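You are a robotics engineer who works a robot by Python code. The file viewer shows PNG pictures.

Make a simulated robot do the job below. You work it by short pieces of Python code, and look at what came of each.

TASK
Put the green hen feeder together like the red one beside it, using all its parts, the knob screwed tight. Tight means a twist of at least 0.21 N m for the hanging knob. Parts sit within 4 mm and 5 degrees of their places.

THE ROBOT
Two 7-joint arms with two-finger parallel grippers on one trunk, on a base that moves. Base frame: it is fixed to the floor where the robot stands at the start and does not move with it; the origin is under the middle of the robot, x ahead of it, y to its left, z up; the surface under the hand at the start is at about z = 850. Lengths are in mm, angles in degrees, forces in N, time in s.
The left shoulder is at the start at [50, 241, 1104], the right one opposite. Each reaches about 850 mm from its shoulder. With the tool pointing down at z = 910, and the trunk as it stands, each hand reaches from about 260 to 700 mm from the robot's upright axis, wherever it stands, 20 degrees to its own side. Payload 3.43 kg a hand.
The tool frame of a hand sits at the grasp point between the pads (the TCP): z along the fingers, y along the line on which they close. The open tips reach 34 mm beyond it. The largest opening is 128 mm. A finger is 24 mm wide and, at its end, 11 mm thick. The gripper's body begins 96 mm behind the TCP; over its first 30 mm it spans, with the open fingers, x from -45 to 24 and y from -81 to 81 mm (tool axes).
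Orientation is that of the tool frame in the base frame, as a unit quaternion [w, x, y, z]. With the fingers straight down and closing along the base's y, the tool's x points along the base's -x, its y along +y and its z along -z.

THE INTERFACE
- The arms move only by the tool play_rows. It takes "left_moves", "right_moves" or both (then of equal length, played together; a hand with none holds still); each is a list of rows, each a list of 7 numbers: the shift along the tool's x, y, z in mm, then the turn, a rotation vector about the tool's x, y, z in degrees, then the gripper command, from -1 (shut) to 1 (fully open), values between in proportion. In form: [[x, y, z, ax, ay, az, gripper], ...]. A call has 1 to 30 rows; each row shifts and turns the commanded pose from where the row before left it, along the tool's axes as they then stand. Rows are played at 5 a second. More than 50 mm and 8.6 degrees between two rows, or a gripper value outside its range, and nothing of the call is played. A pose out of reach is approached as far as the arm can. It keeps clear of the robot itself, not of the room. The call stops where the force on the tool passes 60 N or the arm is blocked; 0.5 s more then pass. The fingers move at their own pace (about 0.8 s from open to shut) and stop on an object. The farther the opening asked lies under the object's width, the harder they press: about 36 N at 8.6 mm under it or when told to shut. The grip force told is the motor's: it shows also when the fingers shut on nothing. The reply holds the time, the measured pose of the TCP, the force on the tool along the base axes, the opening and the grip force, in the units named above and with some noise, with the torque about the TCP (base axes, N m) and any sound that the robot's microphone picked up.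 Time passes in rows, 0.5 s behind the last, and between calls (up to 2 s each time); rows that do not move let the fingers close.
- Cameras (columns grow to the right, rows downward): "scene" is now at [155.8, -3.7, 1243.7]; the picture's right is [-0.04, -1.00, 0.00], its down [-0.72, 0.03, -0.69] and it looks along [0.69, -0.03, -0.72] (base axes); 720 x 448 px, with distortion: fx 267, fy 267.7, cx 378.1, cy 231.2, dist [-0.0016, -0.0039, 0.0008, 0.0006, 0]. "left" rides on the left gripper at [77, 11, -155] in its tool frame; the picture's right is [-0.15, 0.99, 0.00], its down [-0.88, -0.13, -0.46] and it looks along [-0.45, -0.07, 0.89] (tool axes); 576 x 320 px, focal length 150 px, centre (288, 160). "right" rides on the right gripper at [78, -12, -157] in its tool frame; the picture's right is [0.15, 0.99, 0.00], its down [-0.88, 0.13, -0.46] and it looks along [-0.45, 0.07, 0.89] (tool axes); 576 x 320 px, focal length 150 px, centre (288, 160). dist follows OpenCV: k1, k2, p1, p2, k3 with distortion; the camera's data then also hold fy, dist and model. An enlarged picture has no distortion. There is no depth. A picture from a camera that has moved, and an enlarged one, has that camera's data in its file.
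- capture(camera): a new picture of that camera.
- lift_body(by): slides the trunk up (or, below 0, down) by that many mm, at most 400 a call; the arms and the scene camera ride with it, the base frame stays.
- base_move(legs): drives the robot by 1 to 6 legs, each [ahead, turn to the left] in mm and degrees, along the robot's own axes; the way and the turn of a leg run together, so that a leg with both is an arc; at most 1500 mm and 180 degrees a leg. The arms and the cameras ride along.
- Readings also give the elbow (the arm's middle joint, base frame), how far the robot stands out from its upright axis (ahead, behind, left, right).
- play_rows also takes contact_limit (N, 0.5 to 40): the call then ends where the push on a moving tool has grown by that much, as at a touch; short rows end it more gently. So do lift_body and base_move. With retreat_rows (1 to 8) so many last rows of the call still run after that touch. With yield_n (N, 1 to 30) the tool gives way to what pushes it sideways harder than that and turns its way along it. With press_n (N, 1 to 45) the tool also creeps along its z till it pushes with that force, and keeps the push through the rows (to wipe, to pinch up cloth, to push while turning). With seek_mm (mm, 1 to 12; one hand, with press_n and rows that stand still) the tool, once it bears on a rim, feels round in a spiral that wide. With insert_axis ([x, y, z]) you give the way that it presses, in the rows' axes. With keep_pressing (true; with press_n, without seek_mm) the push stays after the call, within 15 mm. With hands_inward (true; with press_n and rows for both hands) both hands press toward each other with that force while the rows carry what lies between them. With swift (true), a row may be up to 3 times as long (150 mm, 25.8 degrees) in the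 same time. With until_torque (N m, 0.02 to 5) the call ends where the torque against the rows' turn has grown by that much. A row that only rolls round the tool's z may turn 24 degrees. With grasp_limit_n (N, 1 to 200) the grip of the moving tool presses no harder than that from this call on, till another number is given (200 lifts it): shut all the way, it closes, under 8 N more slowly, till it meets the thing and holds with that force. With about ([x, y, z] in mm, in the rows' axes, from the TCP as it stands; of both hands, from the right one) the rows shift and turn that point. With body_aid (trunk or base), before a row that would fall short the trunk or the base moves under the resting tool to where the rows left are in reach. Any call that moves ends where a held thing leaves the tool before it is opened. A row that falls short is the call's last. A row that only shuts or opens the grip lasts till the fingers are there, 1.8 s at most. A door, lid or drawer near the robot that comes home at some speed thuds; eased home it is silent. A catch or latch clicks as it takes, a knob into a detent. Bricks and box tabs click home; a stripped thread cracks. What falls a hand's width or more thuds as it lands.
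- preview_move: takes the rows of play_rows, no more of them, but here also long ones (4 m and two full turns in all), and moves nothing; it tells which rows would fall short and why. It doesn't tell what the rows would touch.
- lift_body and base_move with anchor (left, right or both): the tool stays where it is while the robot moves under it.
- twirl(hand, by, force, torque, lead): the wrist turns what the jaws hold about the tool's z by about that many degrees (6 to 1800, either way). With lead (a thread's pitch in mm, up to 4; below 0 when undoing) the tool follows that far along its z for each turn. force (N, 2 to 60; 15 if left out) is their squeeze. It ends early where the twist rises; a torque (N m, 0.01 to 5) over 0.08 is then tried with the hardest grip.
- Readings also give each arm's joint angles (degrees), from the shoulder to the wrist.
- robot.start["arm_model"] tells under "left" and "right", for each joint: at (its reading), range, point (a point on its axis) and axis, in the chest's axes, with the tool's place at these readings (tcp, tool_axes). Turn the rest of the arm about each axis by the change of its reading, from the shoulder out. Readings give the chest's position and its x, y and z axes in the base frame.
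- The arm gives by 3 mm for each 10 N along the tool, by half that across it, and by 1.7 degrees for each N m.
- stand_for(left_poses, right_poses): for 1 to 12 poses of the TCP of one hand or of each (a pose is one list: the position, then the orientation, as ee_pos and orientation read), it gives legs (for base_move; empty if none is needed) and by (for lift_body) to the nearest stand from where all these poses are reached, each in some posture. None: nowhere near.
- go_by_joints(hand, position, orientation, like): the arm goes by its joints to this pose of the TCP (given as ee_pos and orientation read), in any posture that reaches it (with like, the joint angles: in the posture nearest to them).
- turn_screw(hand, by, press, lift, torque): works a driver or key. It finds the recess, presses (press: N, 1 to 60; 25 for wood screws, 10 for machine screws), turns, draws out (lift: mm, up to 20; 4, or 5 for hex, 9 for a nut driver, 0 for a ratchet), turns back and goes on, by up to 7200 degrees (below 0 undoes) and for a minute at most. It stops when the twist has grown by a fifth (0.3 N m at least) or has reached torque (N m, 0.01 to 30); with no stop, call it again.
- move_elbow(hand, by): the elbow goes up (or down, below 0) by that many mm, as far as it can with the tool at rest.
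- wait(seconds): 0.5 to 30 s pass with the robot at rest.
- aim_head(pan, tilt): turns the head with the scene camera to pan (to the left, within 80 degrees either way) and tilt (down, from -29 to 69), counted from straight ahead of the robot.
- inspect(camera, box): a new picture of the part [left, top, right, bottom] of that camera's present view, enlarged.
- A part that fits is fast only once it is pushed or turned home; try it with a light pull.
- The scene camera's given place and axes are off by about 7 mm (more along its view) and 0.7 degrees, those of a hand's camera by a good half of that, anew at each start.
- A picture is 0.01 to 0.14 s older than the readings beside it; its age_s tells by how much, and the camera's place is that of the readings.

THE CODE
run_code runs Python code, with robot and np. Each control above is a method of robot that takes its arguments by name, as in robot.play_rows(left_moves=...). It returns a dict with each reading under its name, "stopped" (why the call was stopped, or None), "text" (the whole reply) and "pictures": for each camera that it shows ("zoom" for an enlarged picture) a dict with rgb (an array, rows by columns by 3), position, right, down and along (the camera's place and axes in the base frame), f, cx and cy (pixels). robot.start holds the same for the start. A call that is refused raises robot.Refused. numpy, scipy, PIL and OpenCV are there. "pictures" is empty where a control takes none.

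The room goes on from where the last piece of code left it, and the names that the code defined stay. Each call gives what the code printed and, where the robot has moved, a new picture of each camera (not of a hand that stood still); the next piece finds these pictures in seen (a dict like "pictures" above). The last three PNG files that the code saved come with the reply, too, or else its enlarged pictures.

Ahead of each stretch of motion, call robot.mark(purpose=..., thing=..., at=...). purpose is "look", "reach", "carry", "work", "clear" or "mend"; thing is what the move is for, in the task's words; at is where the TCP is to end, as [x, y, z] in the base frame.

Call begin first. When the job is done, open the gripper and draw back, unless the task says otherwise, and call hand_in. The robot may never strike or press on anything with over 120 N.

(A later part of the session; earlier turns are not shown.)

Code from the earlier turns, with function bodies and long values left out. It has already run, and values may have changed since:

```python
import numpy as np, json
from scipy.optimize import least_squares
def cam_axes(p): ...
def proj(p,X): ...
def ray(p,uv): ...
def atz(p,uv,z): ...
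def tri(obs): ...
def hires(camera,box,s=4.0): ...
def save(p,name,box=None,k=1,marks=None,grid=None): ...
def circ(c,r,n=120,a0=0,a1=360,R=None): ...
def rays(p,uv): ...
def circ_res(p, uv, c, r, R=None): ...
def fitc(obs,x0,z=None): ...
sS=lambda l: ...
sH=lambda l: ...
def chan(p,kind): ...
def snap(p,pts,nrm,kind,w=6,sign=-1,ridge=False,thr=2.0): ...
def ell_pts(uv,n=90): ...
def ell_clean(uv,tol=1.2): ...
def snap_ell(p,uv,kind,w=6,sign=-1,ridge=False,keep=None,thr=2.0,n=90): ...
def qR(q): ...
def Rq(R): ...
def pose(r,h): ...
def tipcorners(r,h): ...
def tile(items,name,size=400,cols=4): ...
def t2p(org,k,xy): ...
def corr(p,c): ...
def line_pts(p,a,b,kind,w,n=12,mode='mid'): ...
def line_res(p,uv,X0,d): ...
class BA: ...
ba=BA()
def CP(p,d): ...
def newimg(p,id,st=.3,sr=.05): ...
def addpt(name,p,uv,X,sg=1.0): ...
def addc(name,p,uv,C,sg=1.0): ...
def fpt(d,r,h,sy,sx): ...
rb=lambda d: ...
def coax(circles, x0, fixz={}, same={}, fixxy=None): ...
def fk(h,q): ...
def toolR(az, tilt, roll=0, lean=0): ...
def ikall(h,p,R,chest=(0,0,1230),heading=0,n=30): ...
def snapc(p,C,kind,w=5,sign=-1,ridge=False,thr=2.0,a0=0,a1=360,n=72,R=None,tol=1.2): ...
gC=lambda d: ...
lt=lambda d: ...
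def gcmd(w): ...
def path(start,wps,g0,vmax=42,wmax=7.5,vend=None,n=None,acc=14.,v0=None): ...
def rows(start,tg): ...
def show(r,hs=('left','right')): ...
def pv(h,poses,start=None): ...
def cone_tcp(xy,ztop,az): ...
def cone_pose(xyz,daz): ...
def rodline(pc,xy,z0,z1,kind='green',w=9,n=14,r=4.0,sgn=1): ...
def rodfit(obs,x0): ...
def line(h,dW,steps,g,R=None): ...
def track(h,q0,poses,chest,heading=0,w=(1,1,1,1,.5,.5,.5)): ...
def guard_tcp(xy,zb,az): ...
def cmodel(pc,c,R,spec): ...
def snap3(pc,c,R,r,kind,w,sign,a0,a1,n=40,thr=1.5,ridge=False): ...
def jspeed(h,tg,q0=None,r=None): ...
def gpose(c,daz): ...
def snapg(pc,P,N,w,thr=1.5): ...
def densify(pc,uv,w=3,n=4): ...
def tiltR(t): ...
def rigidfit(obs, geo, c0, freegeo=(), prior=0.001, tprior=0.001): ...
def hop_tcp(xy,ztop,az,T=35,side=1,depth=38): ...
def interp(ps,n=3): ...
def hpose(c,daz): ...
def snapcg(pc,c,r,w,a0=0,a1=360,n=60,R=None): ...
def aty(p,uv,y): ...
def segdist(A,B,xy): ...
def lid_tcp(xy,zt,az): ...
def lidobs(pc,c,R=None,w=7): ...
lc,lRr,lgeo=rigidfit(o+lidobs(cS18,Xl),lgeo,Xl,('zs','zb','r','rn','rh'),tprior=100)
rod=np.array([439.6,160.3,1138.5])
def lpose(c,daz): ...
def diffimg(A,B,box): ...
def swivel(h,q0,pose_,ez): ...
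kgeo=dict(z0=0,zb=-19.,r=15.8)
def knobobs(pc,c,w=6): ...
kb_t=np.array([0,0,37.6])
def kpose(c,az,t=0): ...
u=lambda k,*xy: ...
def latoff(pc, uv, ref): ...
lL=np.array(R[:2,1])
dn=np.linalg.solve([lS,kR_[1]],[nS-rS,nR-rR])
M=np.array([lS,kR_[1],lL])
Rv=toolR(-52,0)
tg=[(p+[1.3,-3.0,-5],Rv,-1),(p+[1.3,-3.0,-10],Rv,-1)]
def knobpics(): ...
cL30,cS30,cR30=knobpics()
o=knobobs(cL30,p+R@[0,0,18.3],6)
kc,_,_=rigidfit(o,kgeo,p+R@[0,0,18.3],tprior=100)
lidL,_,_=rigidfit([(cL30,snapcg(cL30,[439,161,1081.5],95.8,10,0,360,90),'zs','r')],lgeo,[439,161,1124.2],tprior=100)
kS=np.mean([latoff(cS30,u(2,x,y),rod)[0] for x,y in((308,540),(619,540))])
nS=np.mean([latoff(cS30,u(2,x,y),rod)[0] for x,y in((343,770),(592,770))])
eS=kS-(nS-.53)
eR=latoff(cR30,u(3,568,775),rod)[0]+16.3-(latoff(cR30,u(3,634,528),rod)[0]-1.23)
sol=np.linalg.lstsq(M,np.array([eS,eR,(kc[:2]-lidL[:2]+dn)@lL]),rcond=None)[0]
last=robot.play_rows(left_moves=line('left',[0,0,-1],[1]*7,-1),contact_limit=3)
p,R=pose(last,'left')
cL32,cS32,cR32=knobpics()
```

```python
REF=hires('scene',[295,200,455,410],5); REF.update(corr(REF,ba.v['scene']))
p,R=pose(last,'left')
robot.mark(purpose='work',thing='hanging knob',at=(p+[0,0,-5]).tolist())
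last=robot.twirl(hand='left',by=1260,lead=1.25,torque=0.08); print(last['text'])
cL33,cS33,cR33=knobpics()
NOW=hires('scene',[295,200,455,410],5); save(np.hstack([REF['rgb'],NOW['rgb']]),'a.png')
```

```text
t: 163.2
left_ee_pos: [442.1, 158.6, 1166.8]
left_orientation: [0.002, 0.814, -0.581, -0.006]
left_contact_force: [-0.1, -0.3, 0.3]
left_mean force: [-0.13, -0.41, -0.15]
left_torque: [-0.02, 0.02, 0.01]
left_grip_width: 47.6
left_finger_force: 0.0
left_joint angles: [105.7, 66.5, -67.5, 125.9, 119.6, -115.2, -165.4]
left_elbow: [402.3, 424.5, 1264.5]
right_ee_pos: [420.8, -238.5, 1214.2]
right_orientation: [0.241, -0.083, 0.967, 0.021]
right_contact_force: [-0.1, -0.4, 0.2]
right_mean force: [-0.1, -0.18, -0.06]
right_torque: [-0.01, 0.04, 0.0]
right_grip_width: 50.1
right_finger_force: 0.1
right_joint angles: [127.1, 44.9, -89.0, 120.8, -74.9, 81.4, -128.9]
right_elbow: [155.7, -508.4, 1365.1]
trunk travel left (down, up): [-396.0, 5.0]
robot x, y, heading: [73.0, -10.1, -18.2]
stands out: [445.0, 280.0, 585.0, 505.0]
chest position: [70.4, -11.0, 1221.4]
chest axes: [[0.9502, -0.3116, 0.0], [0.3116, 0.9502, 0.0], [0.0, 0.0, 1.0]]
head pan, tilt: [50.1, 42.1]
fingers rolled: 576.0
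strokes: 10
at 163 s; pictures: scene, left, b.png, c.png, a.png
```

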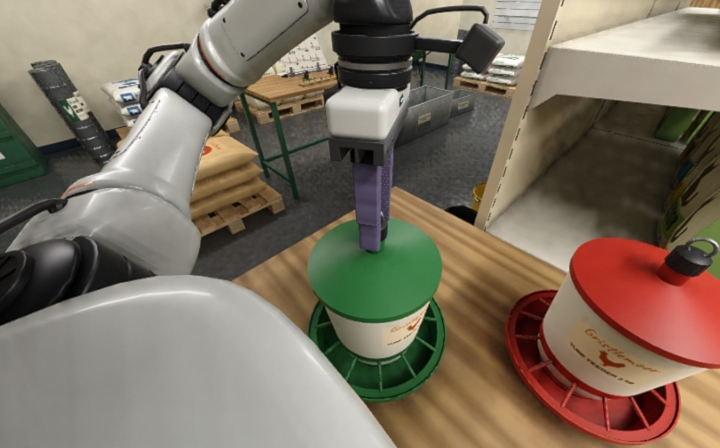

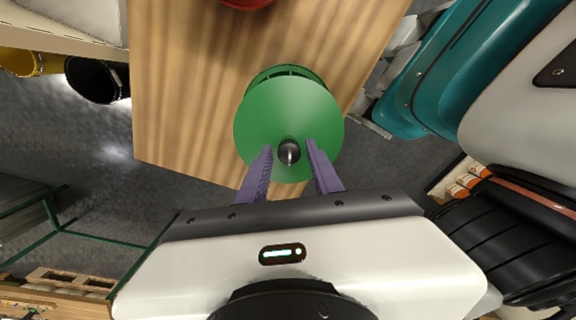

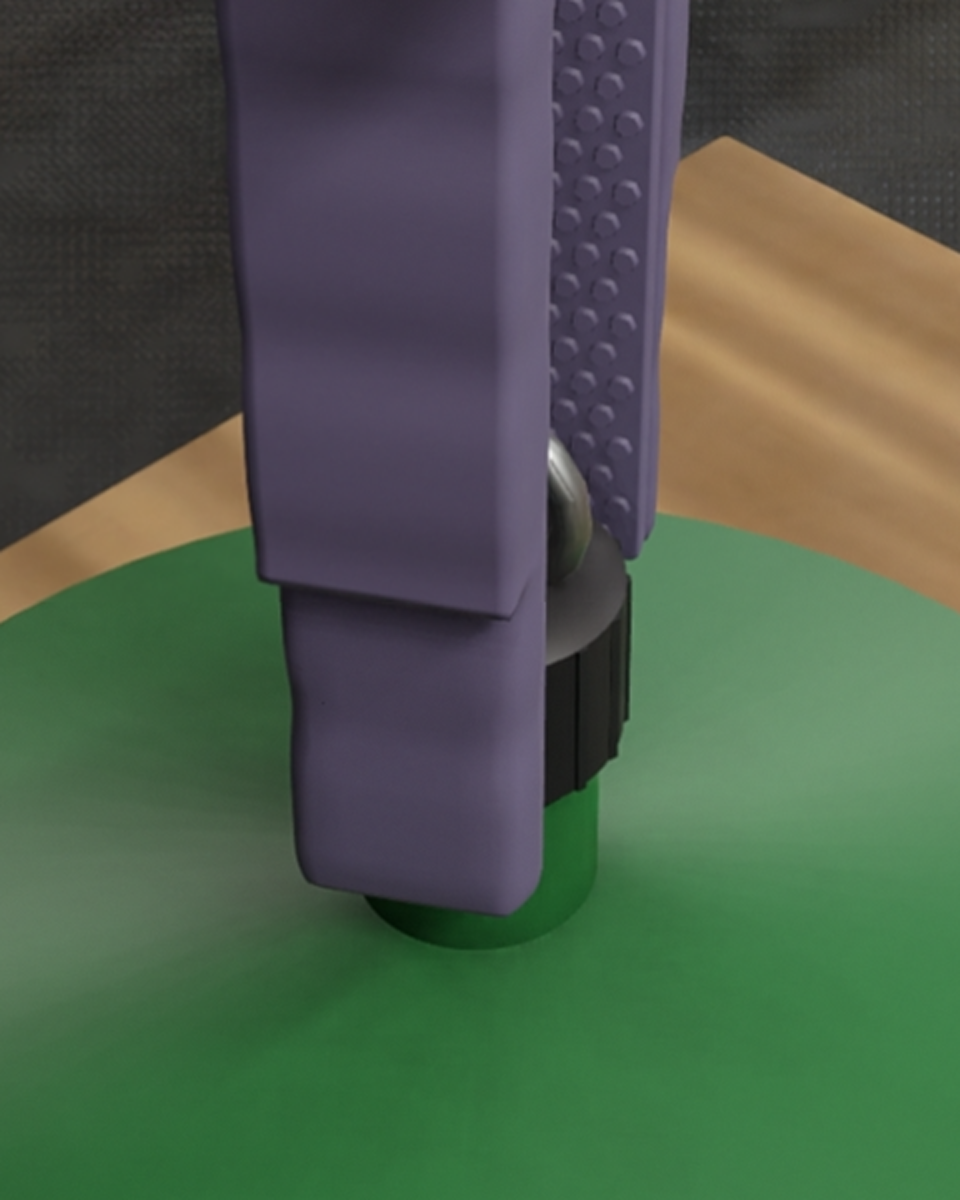

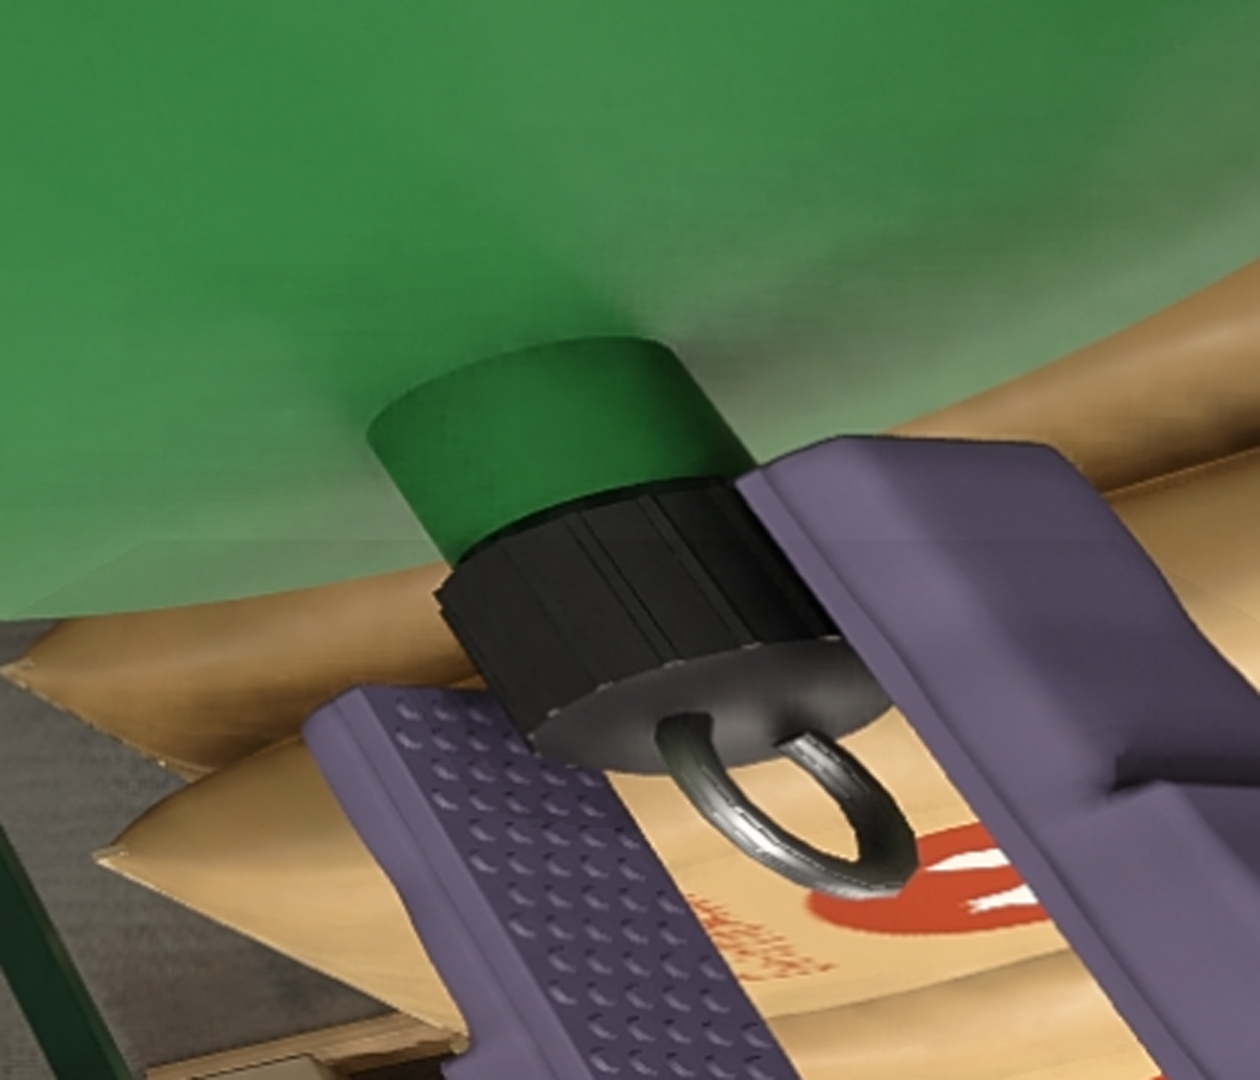

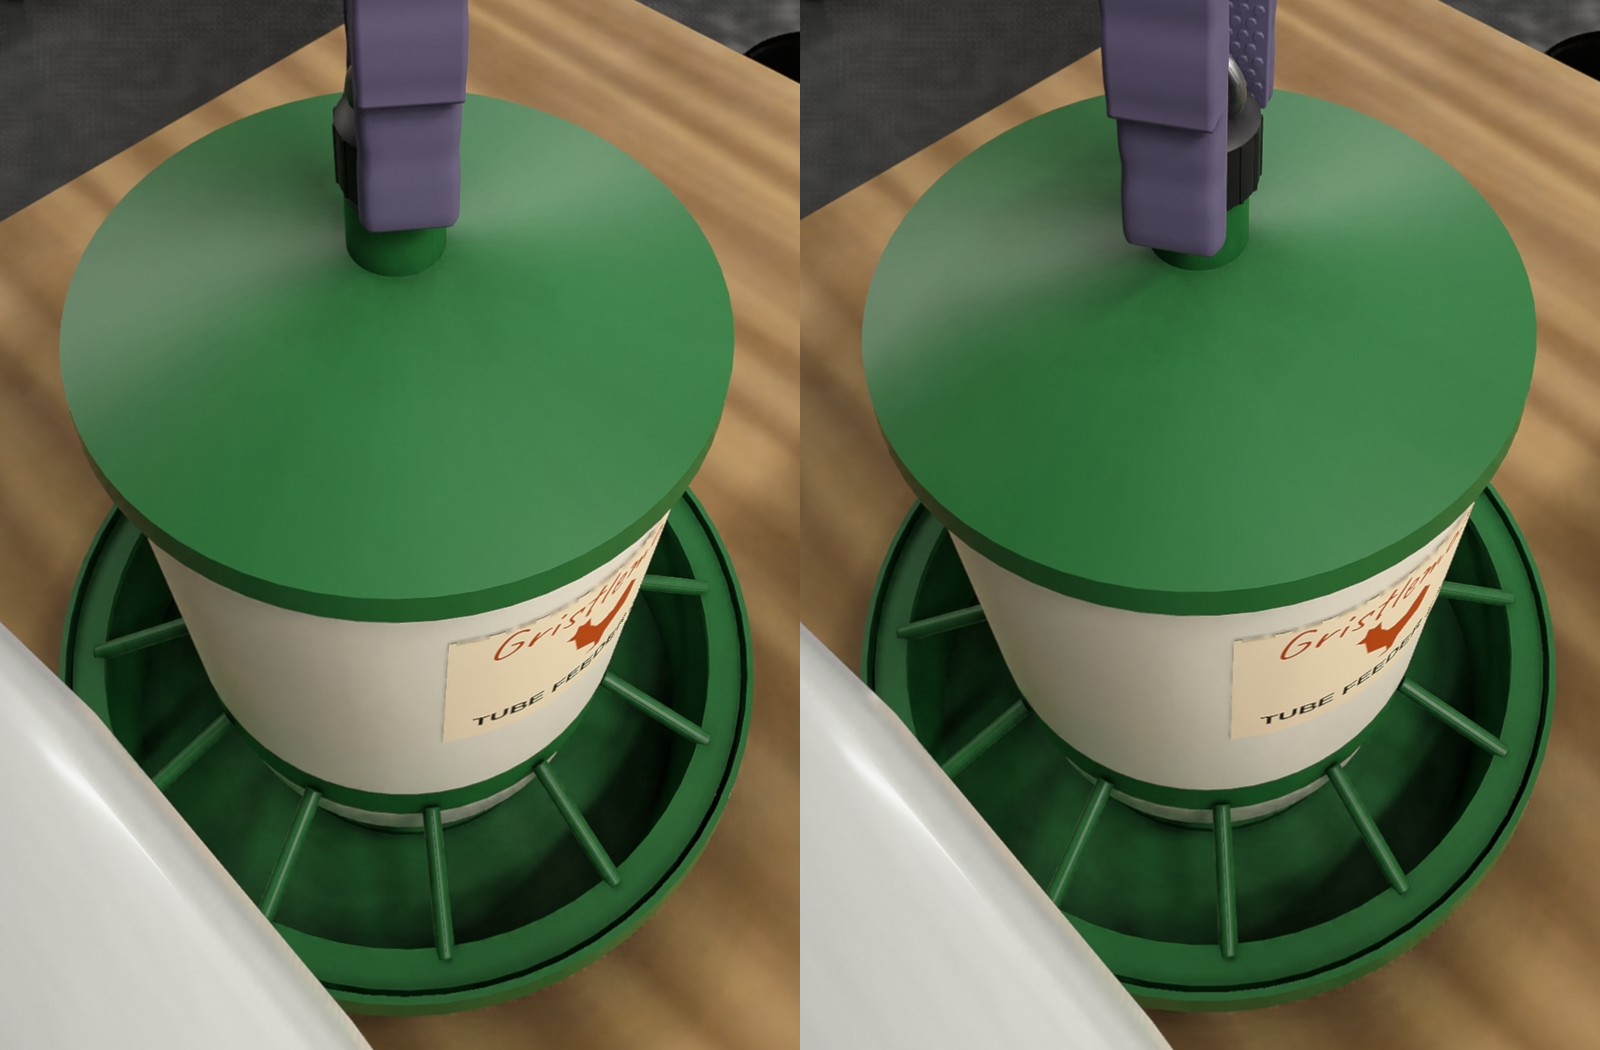

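```python
def U(k,l): return (np.array(l,float)+.5)/k-.5
def gapfit(pc,nb,kt,kb,xy0=(441,160.5)):
    c={'nb':([(pc,U(3,nb))],1106,13.9),'kt':([(pc,U(3,kt))],1148,16.2),'kb':([(pc,U(3,kb))],1129,16.2)}
    out={}
    for n,(o,z0,r) in c.items():
        v=np.array(xy0)-pc['position'][:2]; l=np.array([-v[1],v[0]])/np.linalg.norm(v)
        s=least_squares(lambda x:np.r_[circ_res(pc,o[0][1],[*(np.array(xy0)+l*x[0]),x[1]],r),.3*x[0]],[0,z0]); out[n]=s.x.round(2)
    print({k:v.tolist() for k,v in out.items()},'kb-nb %.2f kt-nb %.2f'%(out['kb'][1]-out['nb'][1],out['kt'][1]-out['nb'][1]))
gapfit(cR32,[(381,427),(420,388),(500,353),(600,331),(660,333)],[(556,750),(590,716),(650,691),(600,778)],[(462,595),(500,566),(550,541),(600,524)])
gapfit(cR33,[(367,434),(400,399),(480,361),(580,337),(650,339)],[(530,745),(600,689),(670,664),(750,646),(820,639),(620,773)],[(442,590),(500,544),(570,514),(650,495),(720,485)])
p,R=pose(last,'left'); print(np.round(R,3))
o=knobobs(cL33,p+R@[0,0,18.5],8); kc,_,_=rigidfit(o,kgeo,p+R@[0,0,18.5],tprior=100); print('knob top in tool',R.T@(kc-p))
lidL,_,_=rigidfit([(cL33,snapcg(cL33,[440.5,160.5,1081.5],95.8,14,0,360,90),'zs','r')],lgeo,[440.5,160.5,1124.2],tprior=100)
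NOW.update(corr(NOW,ba.v['scene'])); rigidfit(lidobs(NOW,[440.5,160.5,1124.5],w=10)[:2],lgeo,[440.5,160.5,1124.5]); rigidfit(lidobs(REF,[439.5,160.5,1124.5],w=10)[:2],lgeo,[440.5,160.5,1124.5])
save(cL33,'a.png',box=[400,450,680,750],k=3,marks=[(x[1],(255,0,0)) for x in o])
```

```text
{'nb': [1.14, 1104.75], 'kt': [0.3, 1149.67], 'kb': [0.09, 1129.82]} kb-nb 25.07 kt-nb 44.92
{'nb': [-0.04, 1104.91], 'kt': [-1.01, 1147.79], 'kb': [-0.32, 1127.69]} kb-nb 22.78 kt-nb 42.88
[[ 0.3 -0.9 -0. ]
 [-0.9 -0.3  0. ]
 [-0.   0.  -1. ]]
c [442.53, 156.38, 1152.5] tilt [-0.0, -0.0] {} med 2.54
knob top in tool [ 2.3  0.2 14.3]
c [441.09, 162.43, 1124.35] tilt [0.0, 0.0] {} med 0.16
c [440.26, 160.91, 1124.2] tilt [-0.08, 0.1] {} med 0.09
c [439.11, 160.91, 1124.2] tilt [-0.1, 0.13] {} med 0.11
at 163 s; pictures: a.png
```

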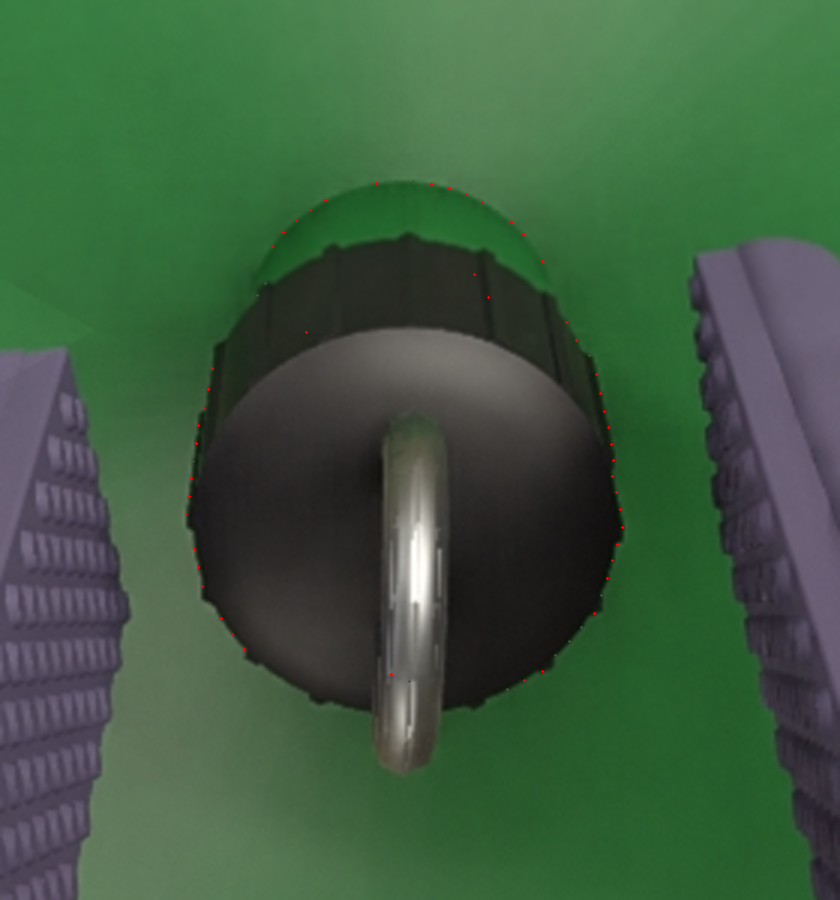

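```python
def knobfit(pc,r,c0=None,w=7):
    p,R=pose(r,'left'); c=p+R@[0,0,18.5] if c0 is None else c0
    best=None
    for dx in(-4,-2,0,2,4):
        o=knobobs(pc,c+R[:,0]*dx,4)[:1]
        if len(o[0][1])<20: continue
        s=least_squares(lambda x:circ_res(pc,o[0][1],[x[0],x[1],c[2]],kgeo['r']),(c+R[:,0]*dx)[:2],loss='cauchy',f_scale=.8)
        sc=np.sum(np.abs(s.fun)<1)
        if best is None or sc>best[0]: best=(sc,np.array([*s.x,c[2]]))
    return best
p,R=pose(last,'left'); sc,kc=knobfit(cL33,last,np.array([p[0],p[1],1147.8])); print(sc,kc,R.T@(kc-p))
robot.mark(purpose='work',thing='hanging knob',at=[kc[0],kc[1],1165.5])
last=robot.move_elbow(hand='left',by=75); show(last,['left'])
p,R=pose(last,'left'); azn=np.degrees(np.arctan2(-R[0,1],R[1,1])); Rv=toolR(azn,0)
rw=rows((p,R),[(np.array([kc[0],kc[1],1165.0]),Rv,gcmd(46))])+[[0,0,0,0,0,-a,gcmd(46)] for a in [12]+[24]*11+[12]]
print(np.array(rw[0]),robot.preview_move(left_moves=rw)['text'])
```

```text
30 [ 441.7  161.3 1147.8] [-2.5 -0.7 19. ]
t 164.5 stopped None
left [ 441.9  158.6 1167.1] az 162.9 tilt 0.7 y [-0.946 -0.325  0.01 ] F [0.0, -0.1, 1.5] T [-0.03, 0.0, -0.04] w 47.6 ff 0.0 
   q [137.3, 67.5, -103.3, 125.9, 123.3, -104.4, -172.3] elbow [370.0, 438.0, 1320.0]
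chest [70.3, -11.0, 1221.6] base [73.0, -10.1, -18.2] [('left hand out of reach, approached as far as the arm can', 'row 1')]
[-2.6 -0.7  2.1  0.6  0.4 -0.  -0.3] every row is in reach
at 165 s; pictures: scene
```

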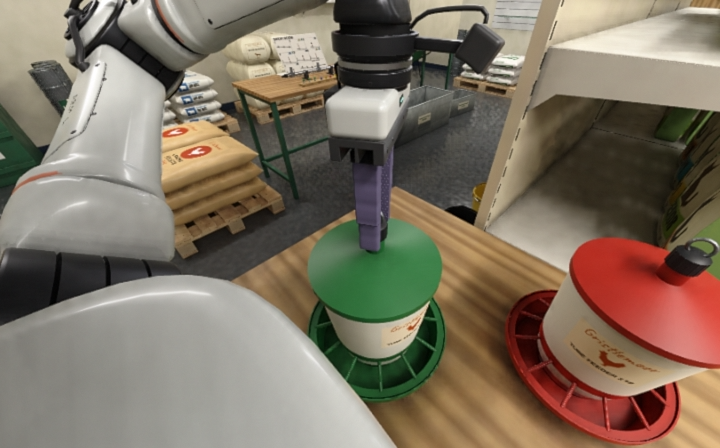

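```python
rw=[[0,0,0,0,0,-a,gcmd(47)] for a in [12]+[24]*11+[16,8]]
robot.mark(purpose='work',thing='hanging knob',at=p.tolist())
last=robot.play_rows(left_moves=rw); show(last,['left'])
def knobL():
    L=hires('left',[255,120,325,185],6); L.update(corr(L,ba.v['left'])); return L
cL34=knobL(); p,R=pose(last,'left'); sc,kc=knobfit(cL34,last,np.array([p[0],p[1],1147.8])); print(sc,kc,R.T@(kc-p))
save(cL34,'a.png',k=2.5,marks=[(proj(cL34,circ(kc,16.2,40)),(255,0,0))])
```

```text
t 167.7 stopped None
left [ 441.8  158.2 1166.6] az 167.8 tilt 0.6 y [-0.758  0.652  0.009] F [-0.2, -0.2, 0.2] T [0.03, 0.02, -0.01] w 47.6 ff 0.1 
   q [150.3, 65.5, -118.5, 126.2, 125.1, -99.4, 124.9] elbow [354.6, 437.3, 1344.7]
chest [69.2, -11.5, 1223.1] base [73.0, -10.1, -18.2] [("left joints allow a turn about the tool's z of", [300.0, -50.0])]
12 [ 442.3  160.  1147.8] [-1.7  0.6 18.8]
at 168 s; pictures: scene, left, a.png
```

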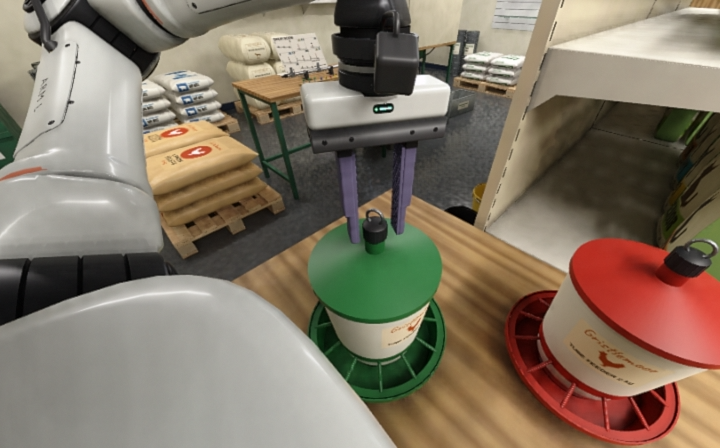

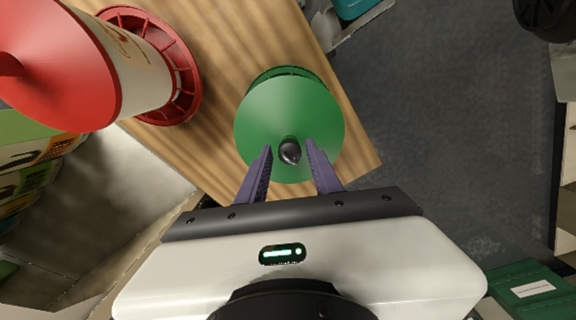

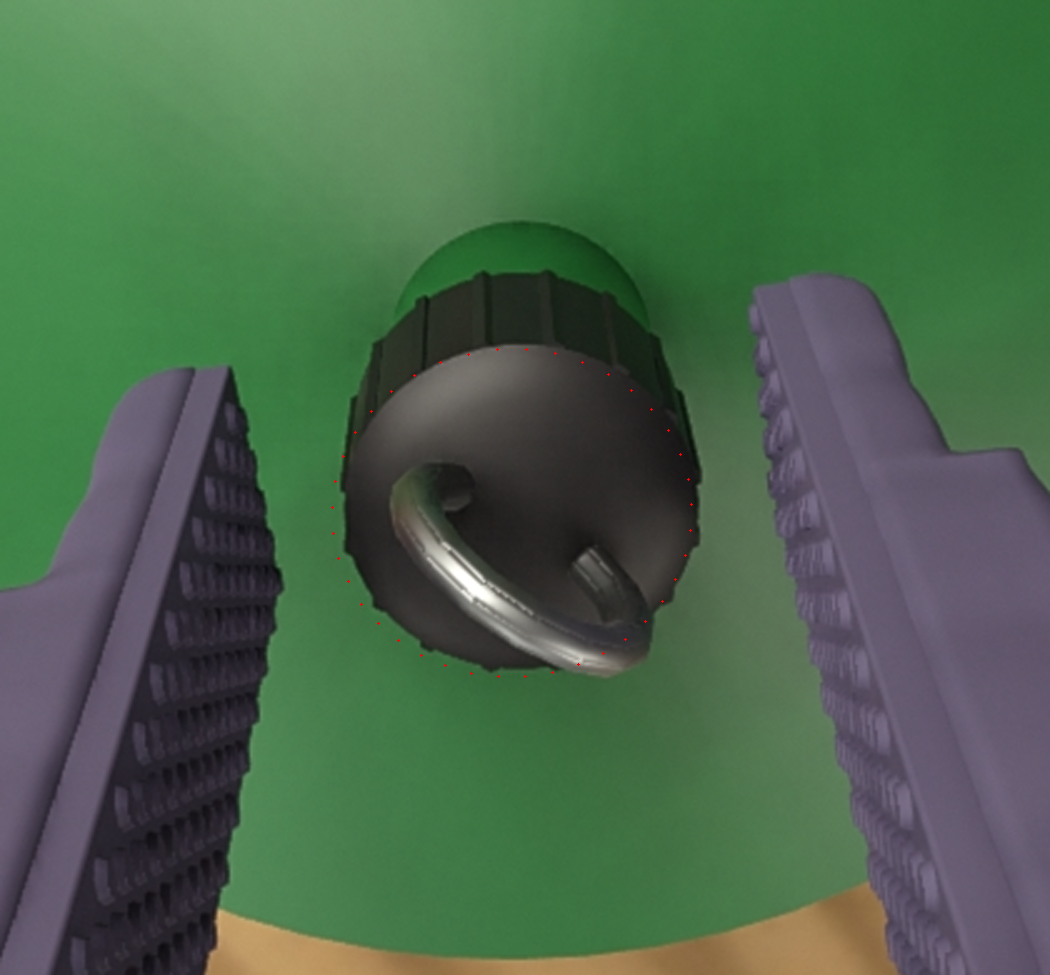

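```python
def knobfit(pc,r,z):
    p,R=pose(r,'left'); c=np.array([p[0],p[1],z]); best=None
    for dx in(-3,-1.5,0,1.5,3):
        for dy in(-1.5,0,1.5):
            x=(c+R[:,0]*dx+R[:,1]*dy)[:2]
            for w in(5,3):
                uv=snapcg(pc,[*x,z],kgeo['r'],w,0,360,60)
                if len(uv)<10: break
                s=least_squares(lambda x:circ_res(pc,uv,[x[0],x[1],z],kgeo['r']),x,loss='cauchy',f_scale=1.); x=s.x
            else:
                sc=np.sum(np.abs(s.fun)<1.5)
                if best is None or sc>best[0]: best=(sc,np.array([*x,z]))
    return best
sc,kc=knobfit(cL34,last,1147.8); print(sc,kc,R.T@(kc-p))
def upright(r,kc,z):
    p,R=pose(r,'left'); Rv=toolR(np.degrees(np.arctan2(-R[0,1],R[1,1])),0); return rows((p,R),[(np.array([kc[0],kc[1],z]),Rv,gcmd(38))])
rw=upright(last,kc,1165.0)+[[0,0,0,0,0,0,-1]]; print(np.round(rw[0],2))
robot.mark(purpose='work',thing='hanging knob',at=[kc[0],kc[1],1164.0])
last=robot.play_rows(left_moves=rw); show(last,['left'])
angs=[12]+[24]*10+[18,10]
try:
    last=robot.play_rows(left_moves=[[0,0,1.25*a/360,0,0,a,-1] for a in angs],until_torque=0.12)
except robot.Refused as e:
    print('refused',e)
    last=robot.play_rows(left_moves=[[0,0,0.5,0,0,6,-1]]+[[0,0,0,0,0,a,-1] for a in angs[1:]],until_torque=0.12)
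show(last,['left']); print(last['stopped'])
cL35,cS35,cR35=knobpics()
NOW=hires('scene',[295,200,455,410],5); save(np.hstack([REF['rgb'],NOW['rgb']]),'a.png')
```

```text
44 [ 441.2  160.4 1147.8] [-1.4  1.8 18.8]
[-1.3  1.9  1.6  0.5 -0.3  0.  -0.4]
t 168.8 stopped None
left [ 442.1  162.  1164.9] az 24.6 tilt 0.2 y [-0.758  0.652 -0.002] F [1.1, -0.9, 0.6] T [0.02, 0.03, 0.02] w 31.0 ff 35.8 
   q [150.7, 66.5, -118.5, 127.0, 124.4, -99.6, 124.9] elbow [352.7, 441.4, 1340.9]
chest [69.3, -11.5, 1223.1] base [73.0, -10.1, -18.2] [("left joints allow a turn about the tool's z of", [300.0, -50.0])]
t 171.8 stopped None
left [ 441.9  161.6 1164.6] az 109.5 tilt 0.2 y [-0.778 -0.628 -0.001] F [1.4, 0.3, 0.2] T [-0.06, -0.02, 0.03] w 31.0 ff 35.8 
   q [126.0, 68.9, -90.7, 127.0, 121.2, -107.8, -150.0] elbow [378.5, 438.4, 1299.5]
chest [69.4, -11.5, 1223.1] base [73.0, -10.1, -18.2] [("left joints allow a turn about the tool's z of", [20.0, -330.0])]
None
at 172 s; pictures: scene, left, b.png, c.png, a.png
```

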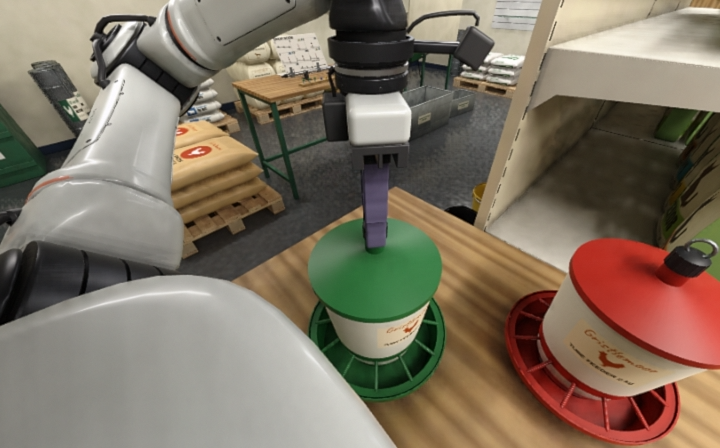

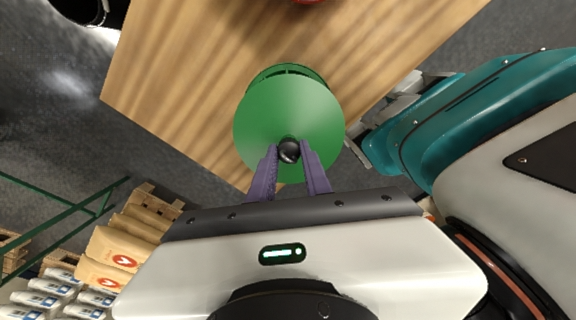

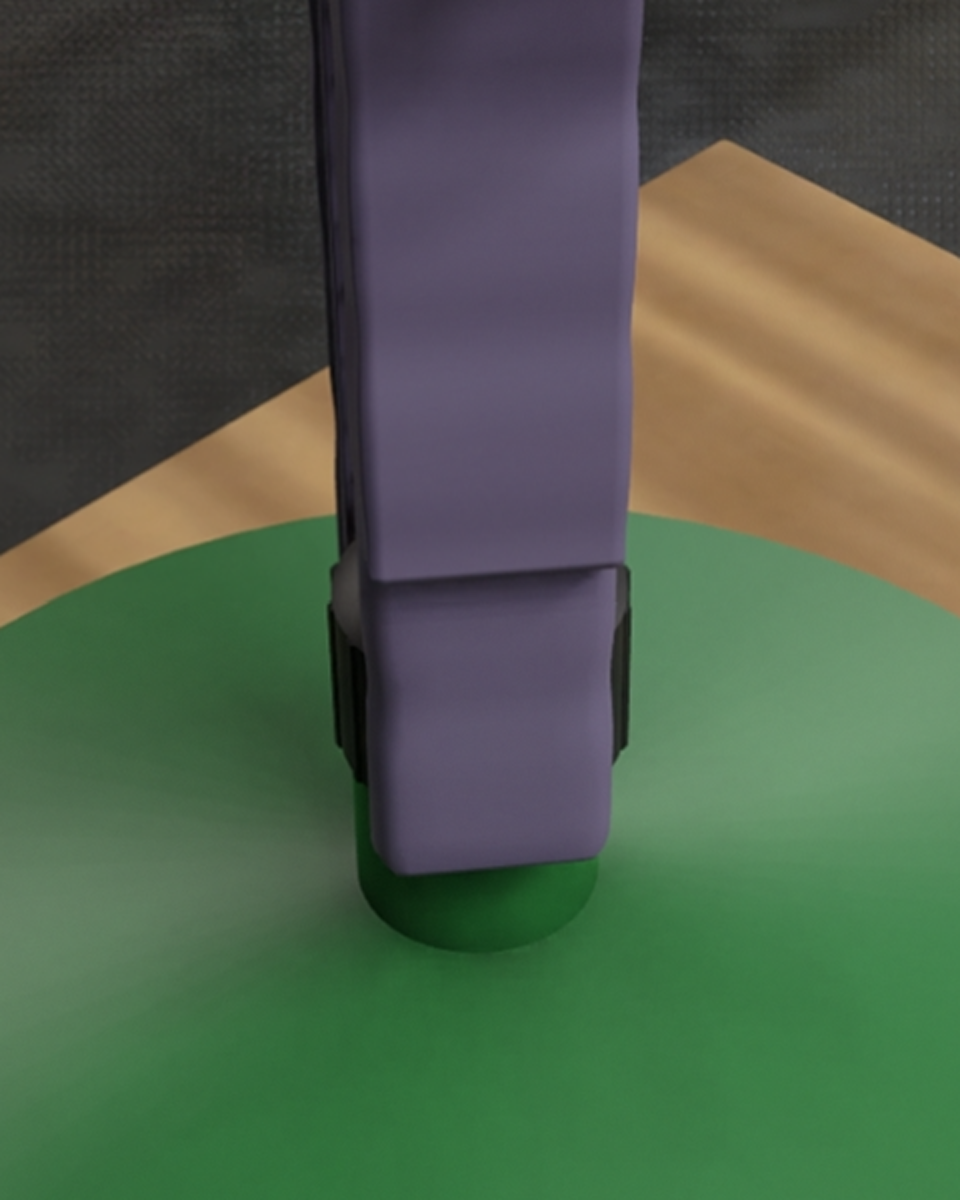

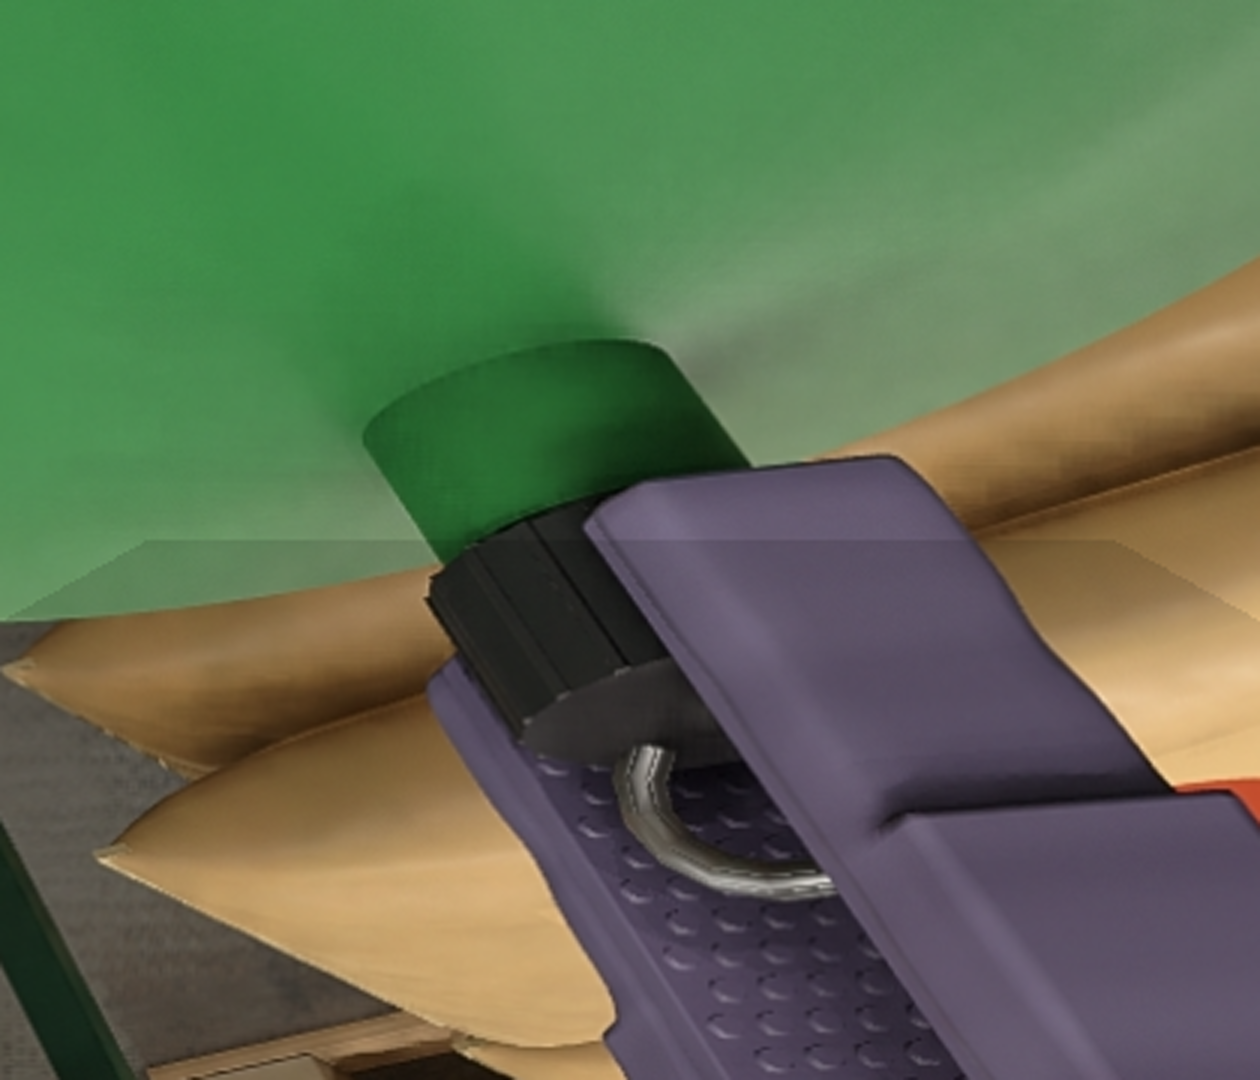

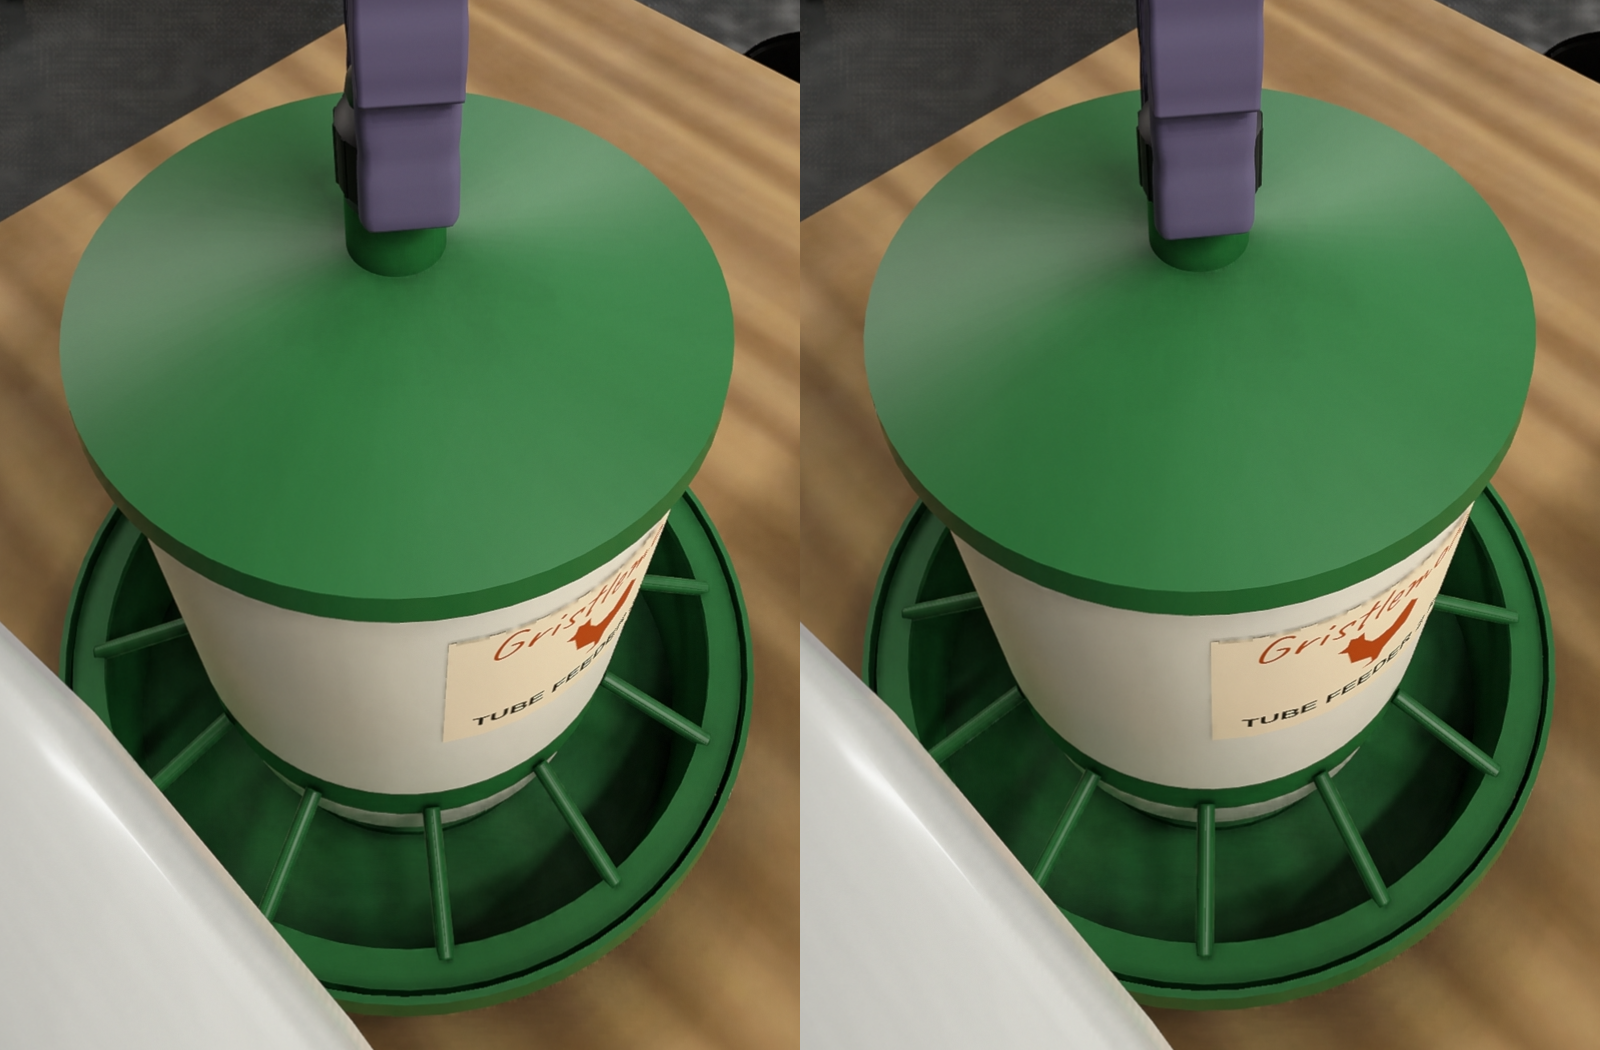

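```python
gapfit(cR35,[(363,438),(400,400),(480,363),(580,340),(645,342)],[(522,735),(565,694),(627,671),(600,765)],[(431,578),(475,543),(525,520),(590,499)])
def rewind(total=280):
    global last
    n=int((total-28)//24); rest=total-28-24*n
    angs=[12]+[24]*n+([rest] if rest>0 else [])+[16]; angs=[12]+[24]*n+sorted([a for a in(rest,16) if a>0],reverse=True)
    last=robot.play_rows(left_moves=[[0,0,0,0,0,0,gcmd(44)]]+[[0,0,0,0,0,-a,gcmd(44)] for a in angs]); show(last,['left'])
p,R=pose(last,'left')
robot.mark(purpose='work',thing='hanging knob',at=(p+[0,0,-1]).tolist())
rewind(280)
cL36=knobL(); p,R=pose(last,'left'); sc,kc=knobfit(cL36,last,1146.8); print(sc,kc,R.T@(kc-p))
save(cL36,'a.png',k=2.5,marks=[(proj(cL36,circ(kc,16.2,40)),(255,0,0))])
```

```text
{'nb': [-0.86, 1105.24], 'kt': [-1.72, 1146.98], 'kb': [-1.5, 1126.62]} kb-nb 21.38 kt-nb 41.74
t 175.5 stopped None
left [ 441.4  161.9 1164.5] az 114.7 tilt 0.1 y [-0.76   0.65   0.002] F [-0.4, 1.1, -0.1] T [-0.02, -0.04, 0.01] w 43.9 ff 0.0 
   q [147.8, 67.2, -116.0, 127.4, 123.7, -100.1, 125.8] elbow [356.1, 444.2, 1336.4]
chest [68.4, -10.2, 1225.5] base [73.0, -10.1, -18.2] [("left joints allow a turn about the tool's z of", [300.0, -50.0])]
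37 [ 441.9  160.1 1146.8] [ 1.1 -1.6 17.7]
at 175 s; pictures: scene, left, a.png
```

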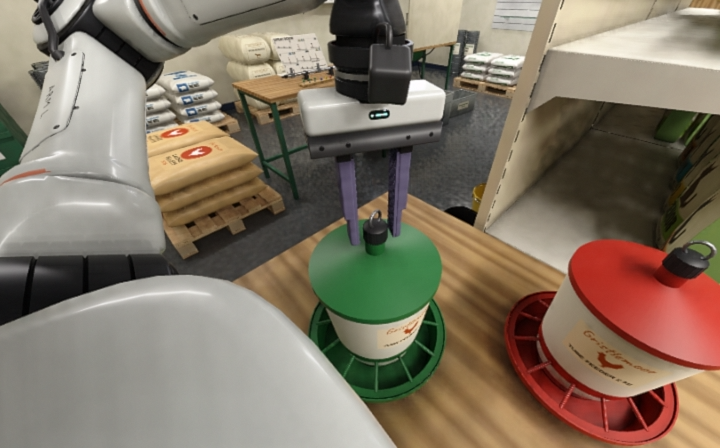

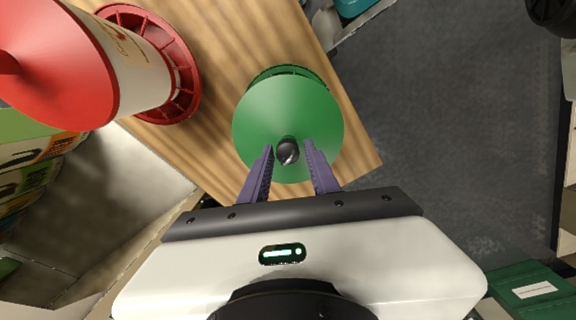

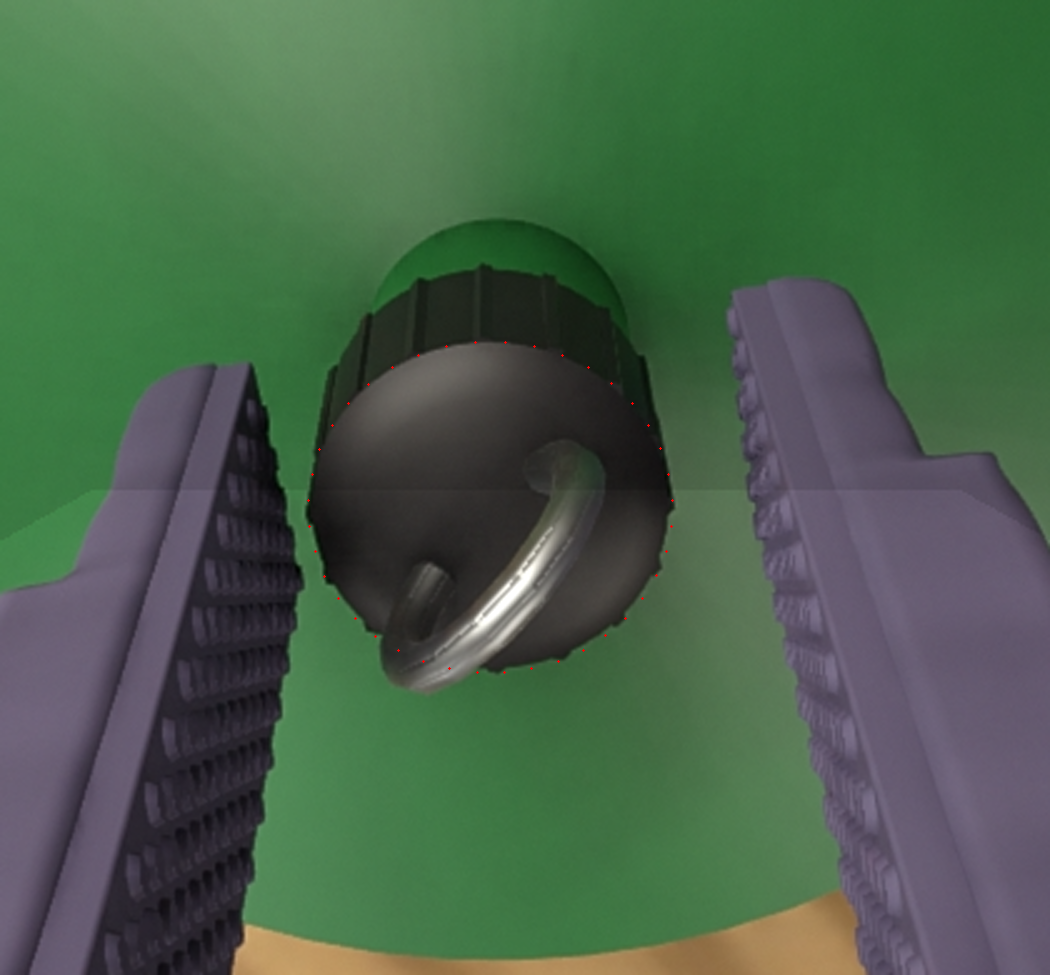

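```python
def stroke(dx,dy,angs,press=12,tq=0.15):
    global last
    last=robot.play_rows(left_moves=[[dx,dy,0.5,0,0,0,gcmd(37)],[0,0,0,0,0,0,-1]])
    last=robot.play_rows(left_moves=[[0,0,0,0,0,0,-1]]*2+[[0,0,0,0,0,a,-1] for a in angs],until_torque=tq,press_n=press)
    show(last,['left'])
def cmp():
    global NOW
    NOW=hires('scene',[295,200,455,410],5); save(np.hstack([REF['rgb'],NOW['rgb']]),'a.png')
robot.mark(purpose='work',thing='hanging knob',at=(p+[0,0,-1.5]).tolist())
REF=hires('scene',[295,200,455,410],5)
stroke(0.4,-1.1,[12]+[24]*10+[18,10]); print(last['text'])
cL37,cS37,cR37=knobpics(); cmp()
```

```text
t 180.1 stopped None
left [ 442.3  159.6 1162.4] az -25.3 tilt 0.1 y [-0.772 -0.635 -0.001] F [0.3, 0.7, 9.4] T [0.0, 0.11, 0.0] w 30.6 ff 36.4 
   q [109.8, 68.4, -73.5, 127.4, 118.8, -112.1, -146.5] elbow [396.7, 432.4, 1274.2]
chest [68.1, -10.5, 1225.5] base [73.0, -10.1, -18.2] [("left joints allow a turn about the tool's z of", [20.0, -320.0])]
t: 180.1
left_ee_pos: [442.3, 159.6, 1162.4]
left_orientation: [0.0, 0.904, -0.427, 0.001]
left_contact_force: [0.3, 0.7, 9.4]
left_torque: [0.0, 0.11, 0.0]
left_grip_width: 30.6
left_finger_force: 36.4
left_joint angles: [109.8, 68.4, -73.5, 127.4, 118.8, -112.1, -146.5]
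left_elbow: [396.7, 432.4, 1274.2]
right_ee_pos: [420.3, -238.7, 1214.4]
right_orientation: [0.241, -0.083, 0.967, 0.02]
right_contact_force: [1.1, 0.0, 0.2]
right_torque: [0.04, 0.02, 0.0]
right_grip_width: 50.1
right_finger_force: 0.0
right_joint angles: [126.7, 45.1, -89.3, 121.3, -75.4, 81.0, -128.6]
right_elbow: [152.7, -508.4, 1364.5]
left joints allow a turn about the tool's z of: [20.0, -320.0]
trunk travel left (down, up): [-396.0, 5.0]
robot x, y, heading: [73.0, -10.1, -18.2]
stands out: [444.0, 280.0, 587.0, 506.0]
chest position: [68.1, -10.5, 1225.5]
chest axes: [[0.9502, -0.3116, 0.0004], [0.3116, 0.9502, 0.0004], [-0.0005, -0.0002, 1.0]]
head pan, tilt: [50.1, 42.1]
at 180 s; pictures: scene, left, b.png, c.png, a.png
```

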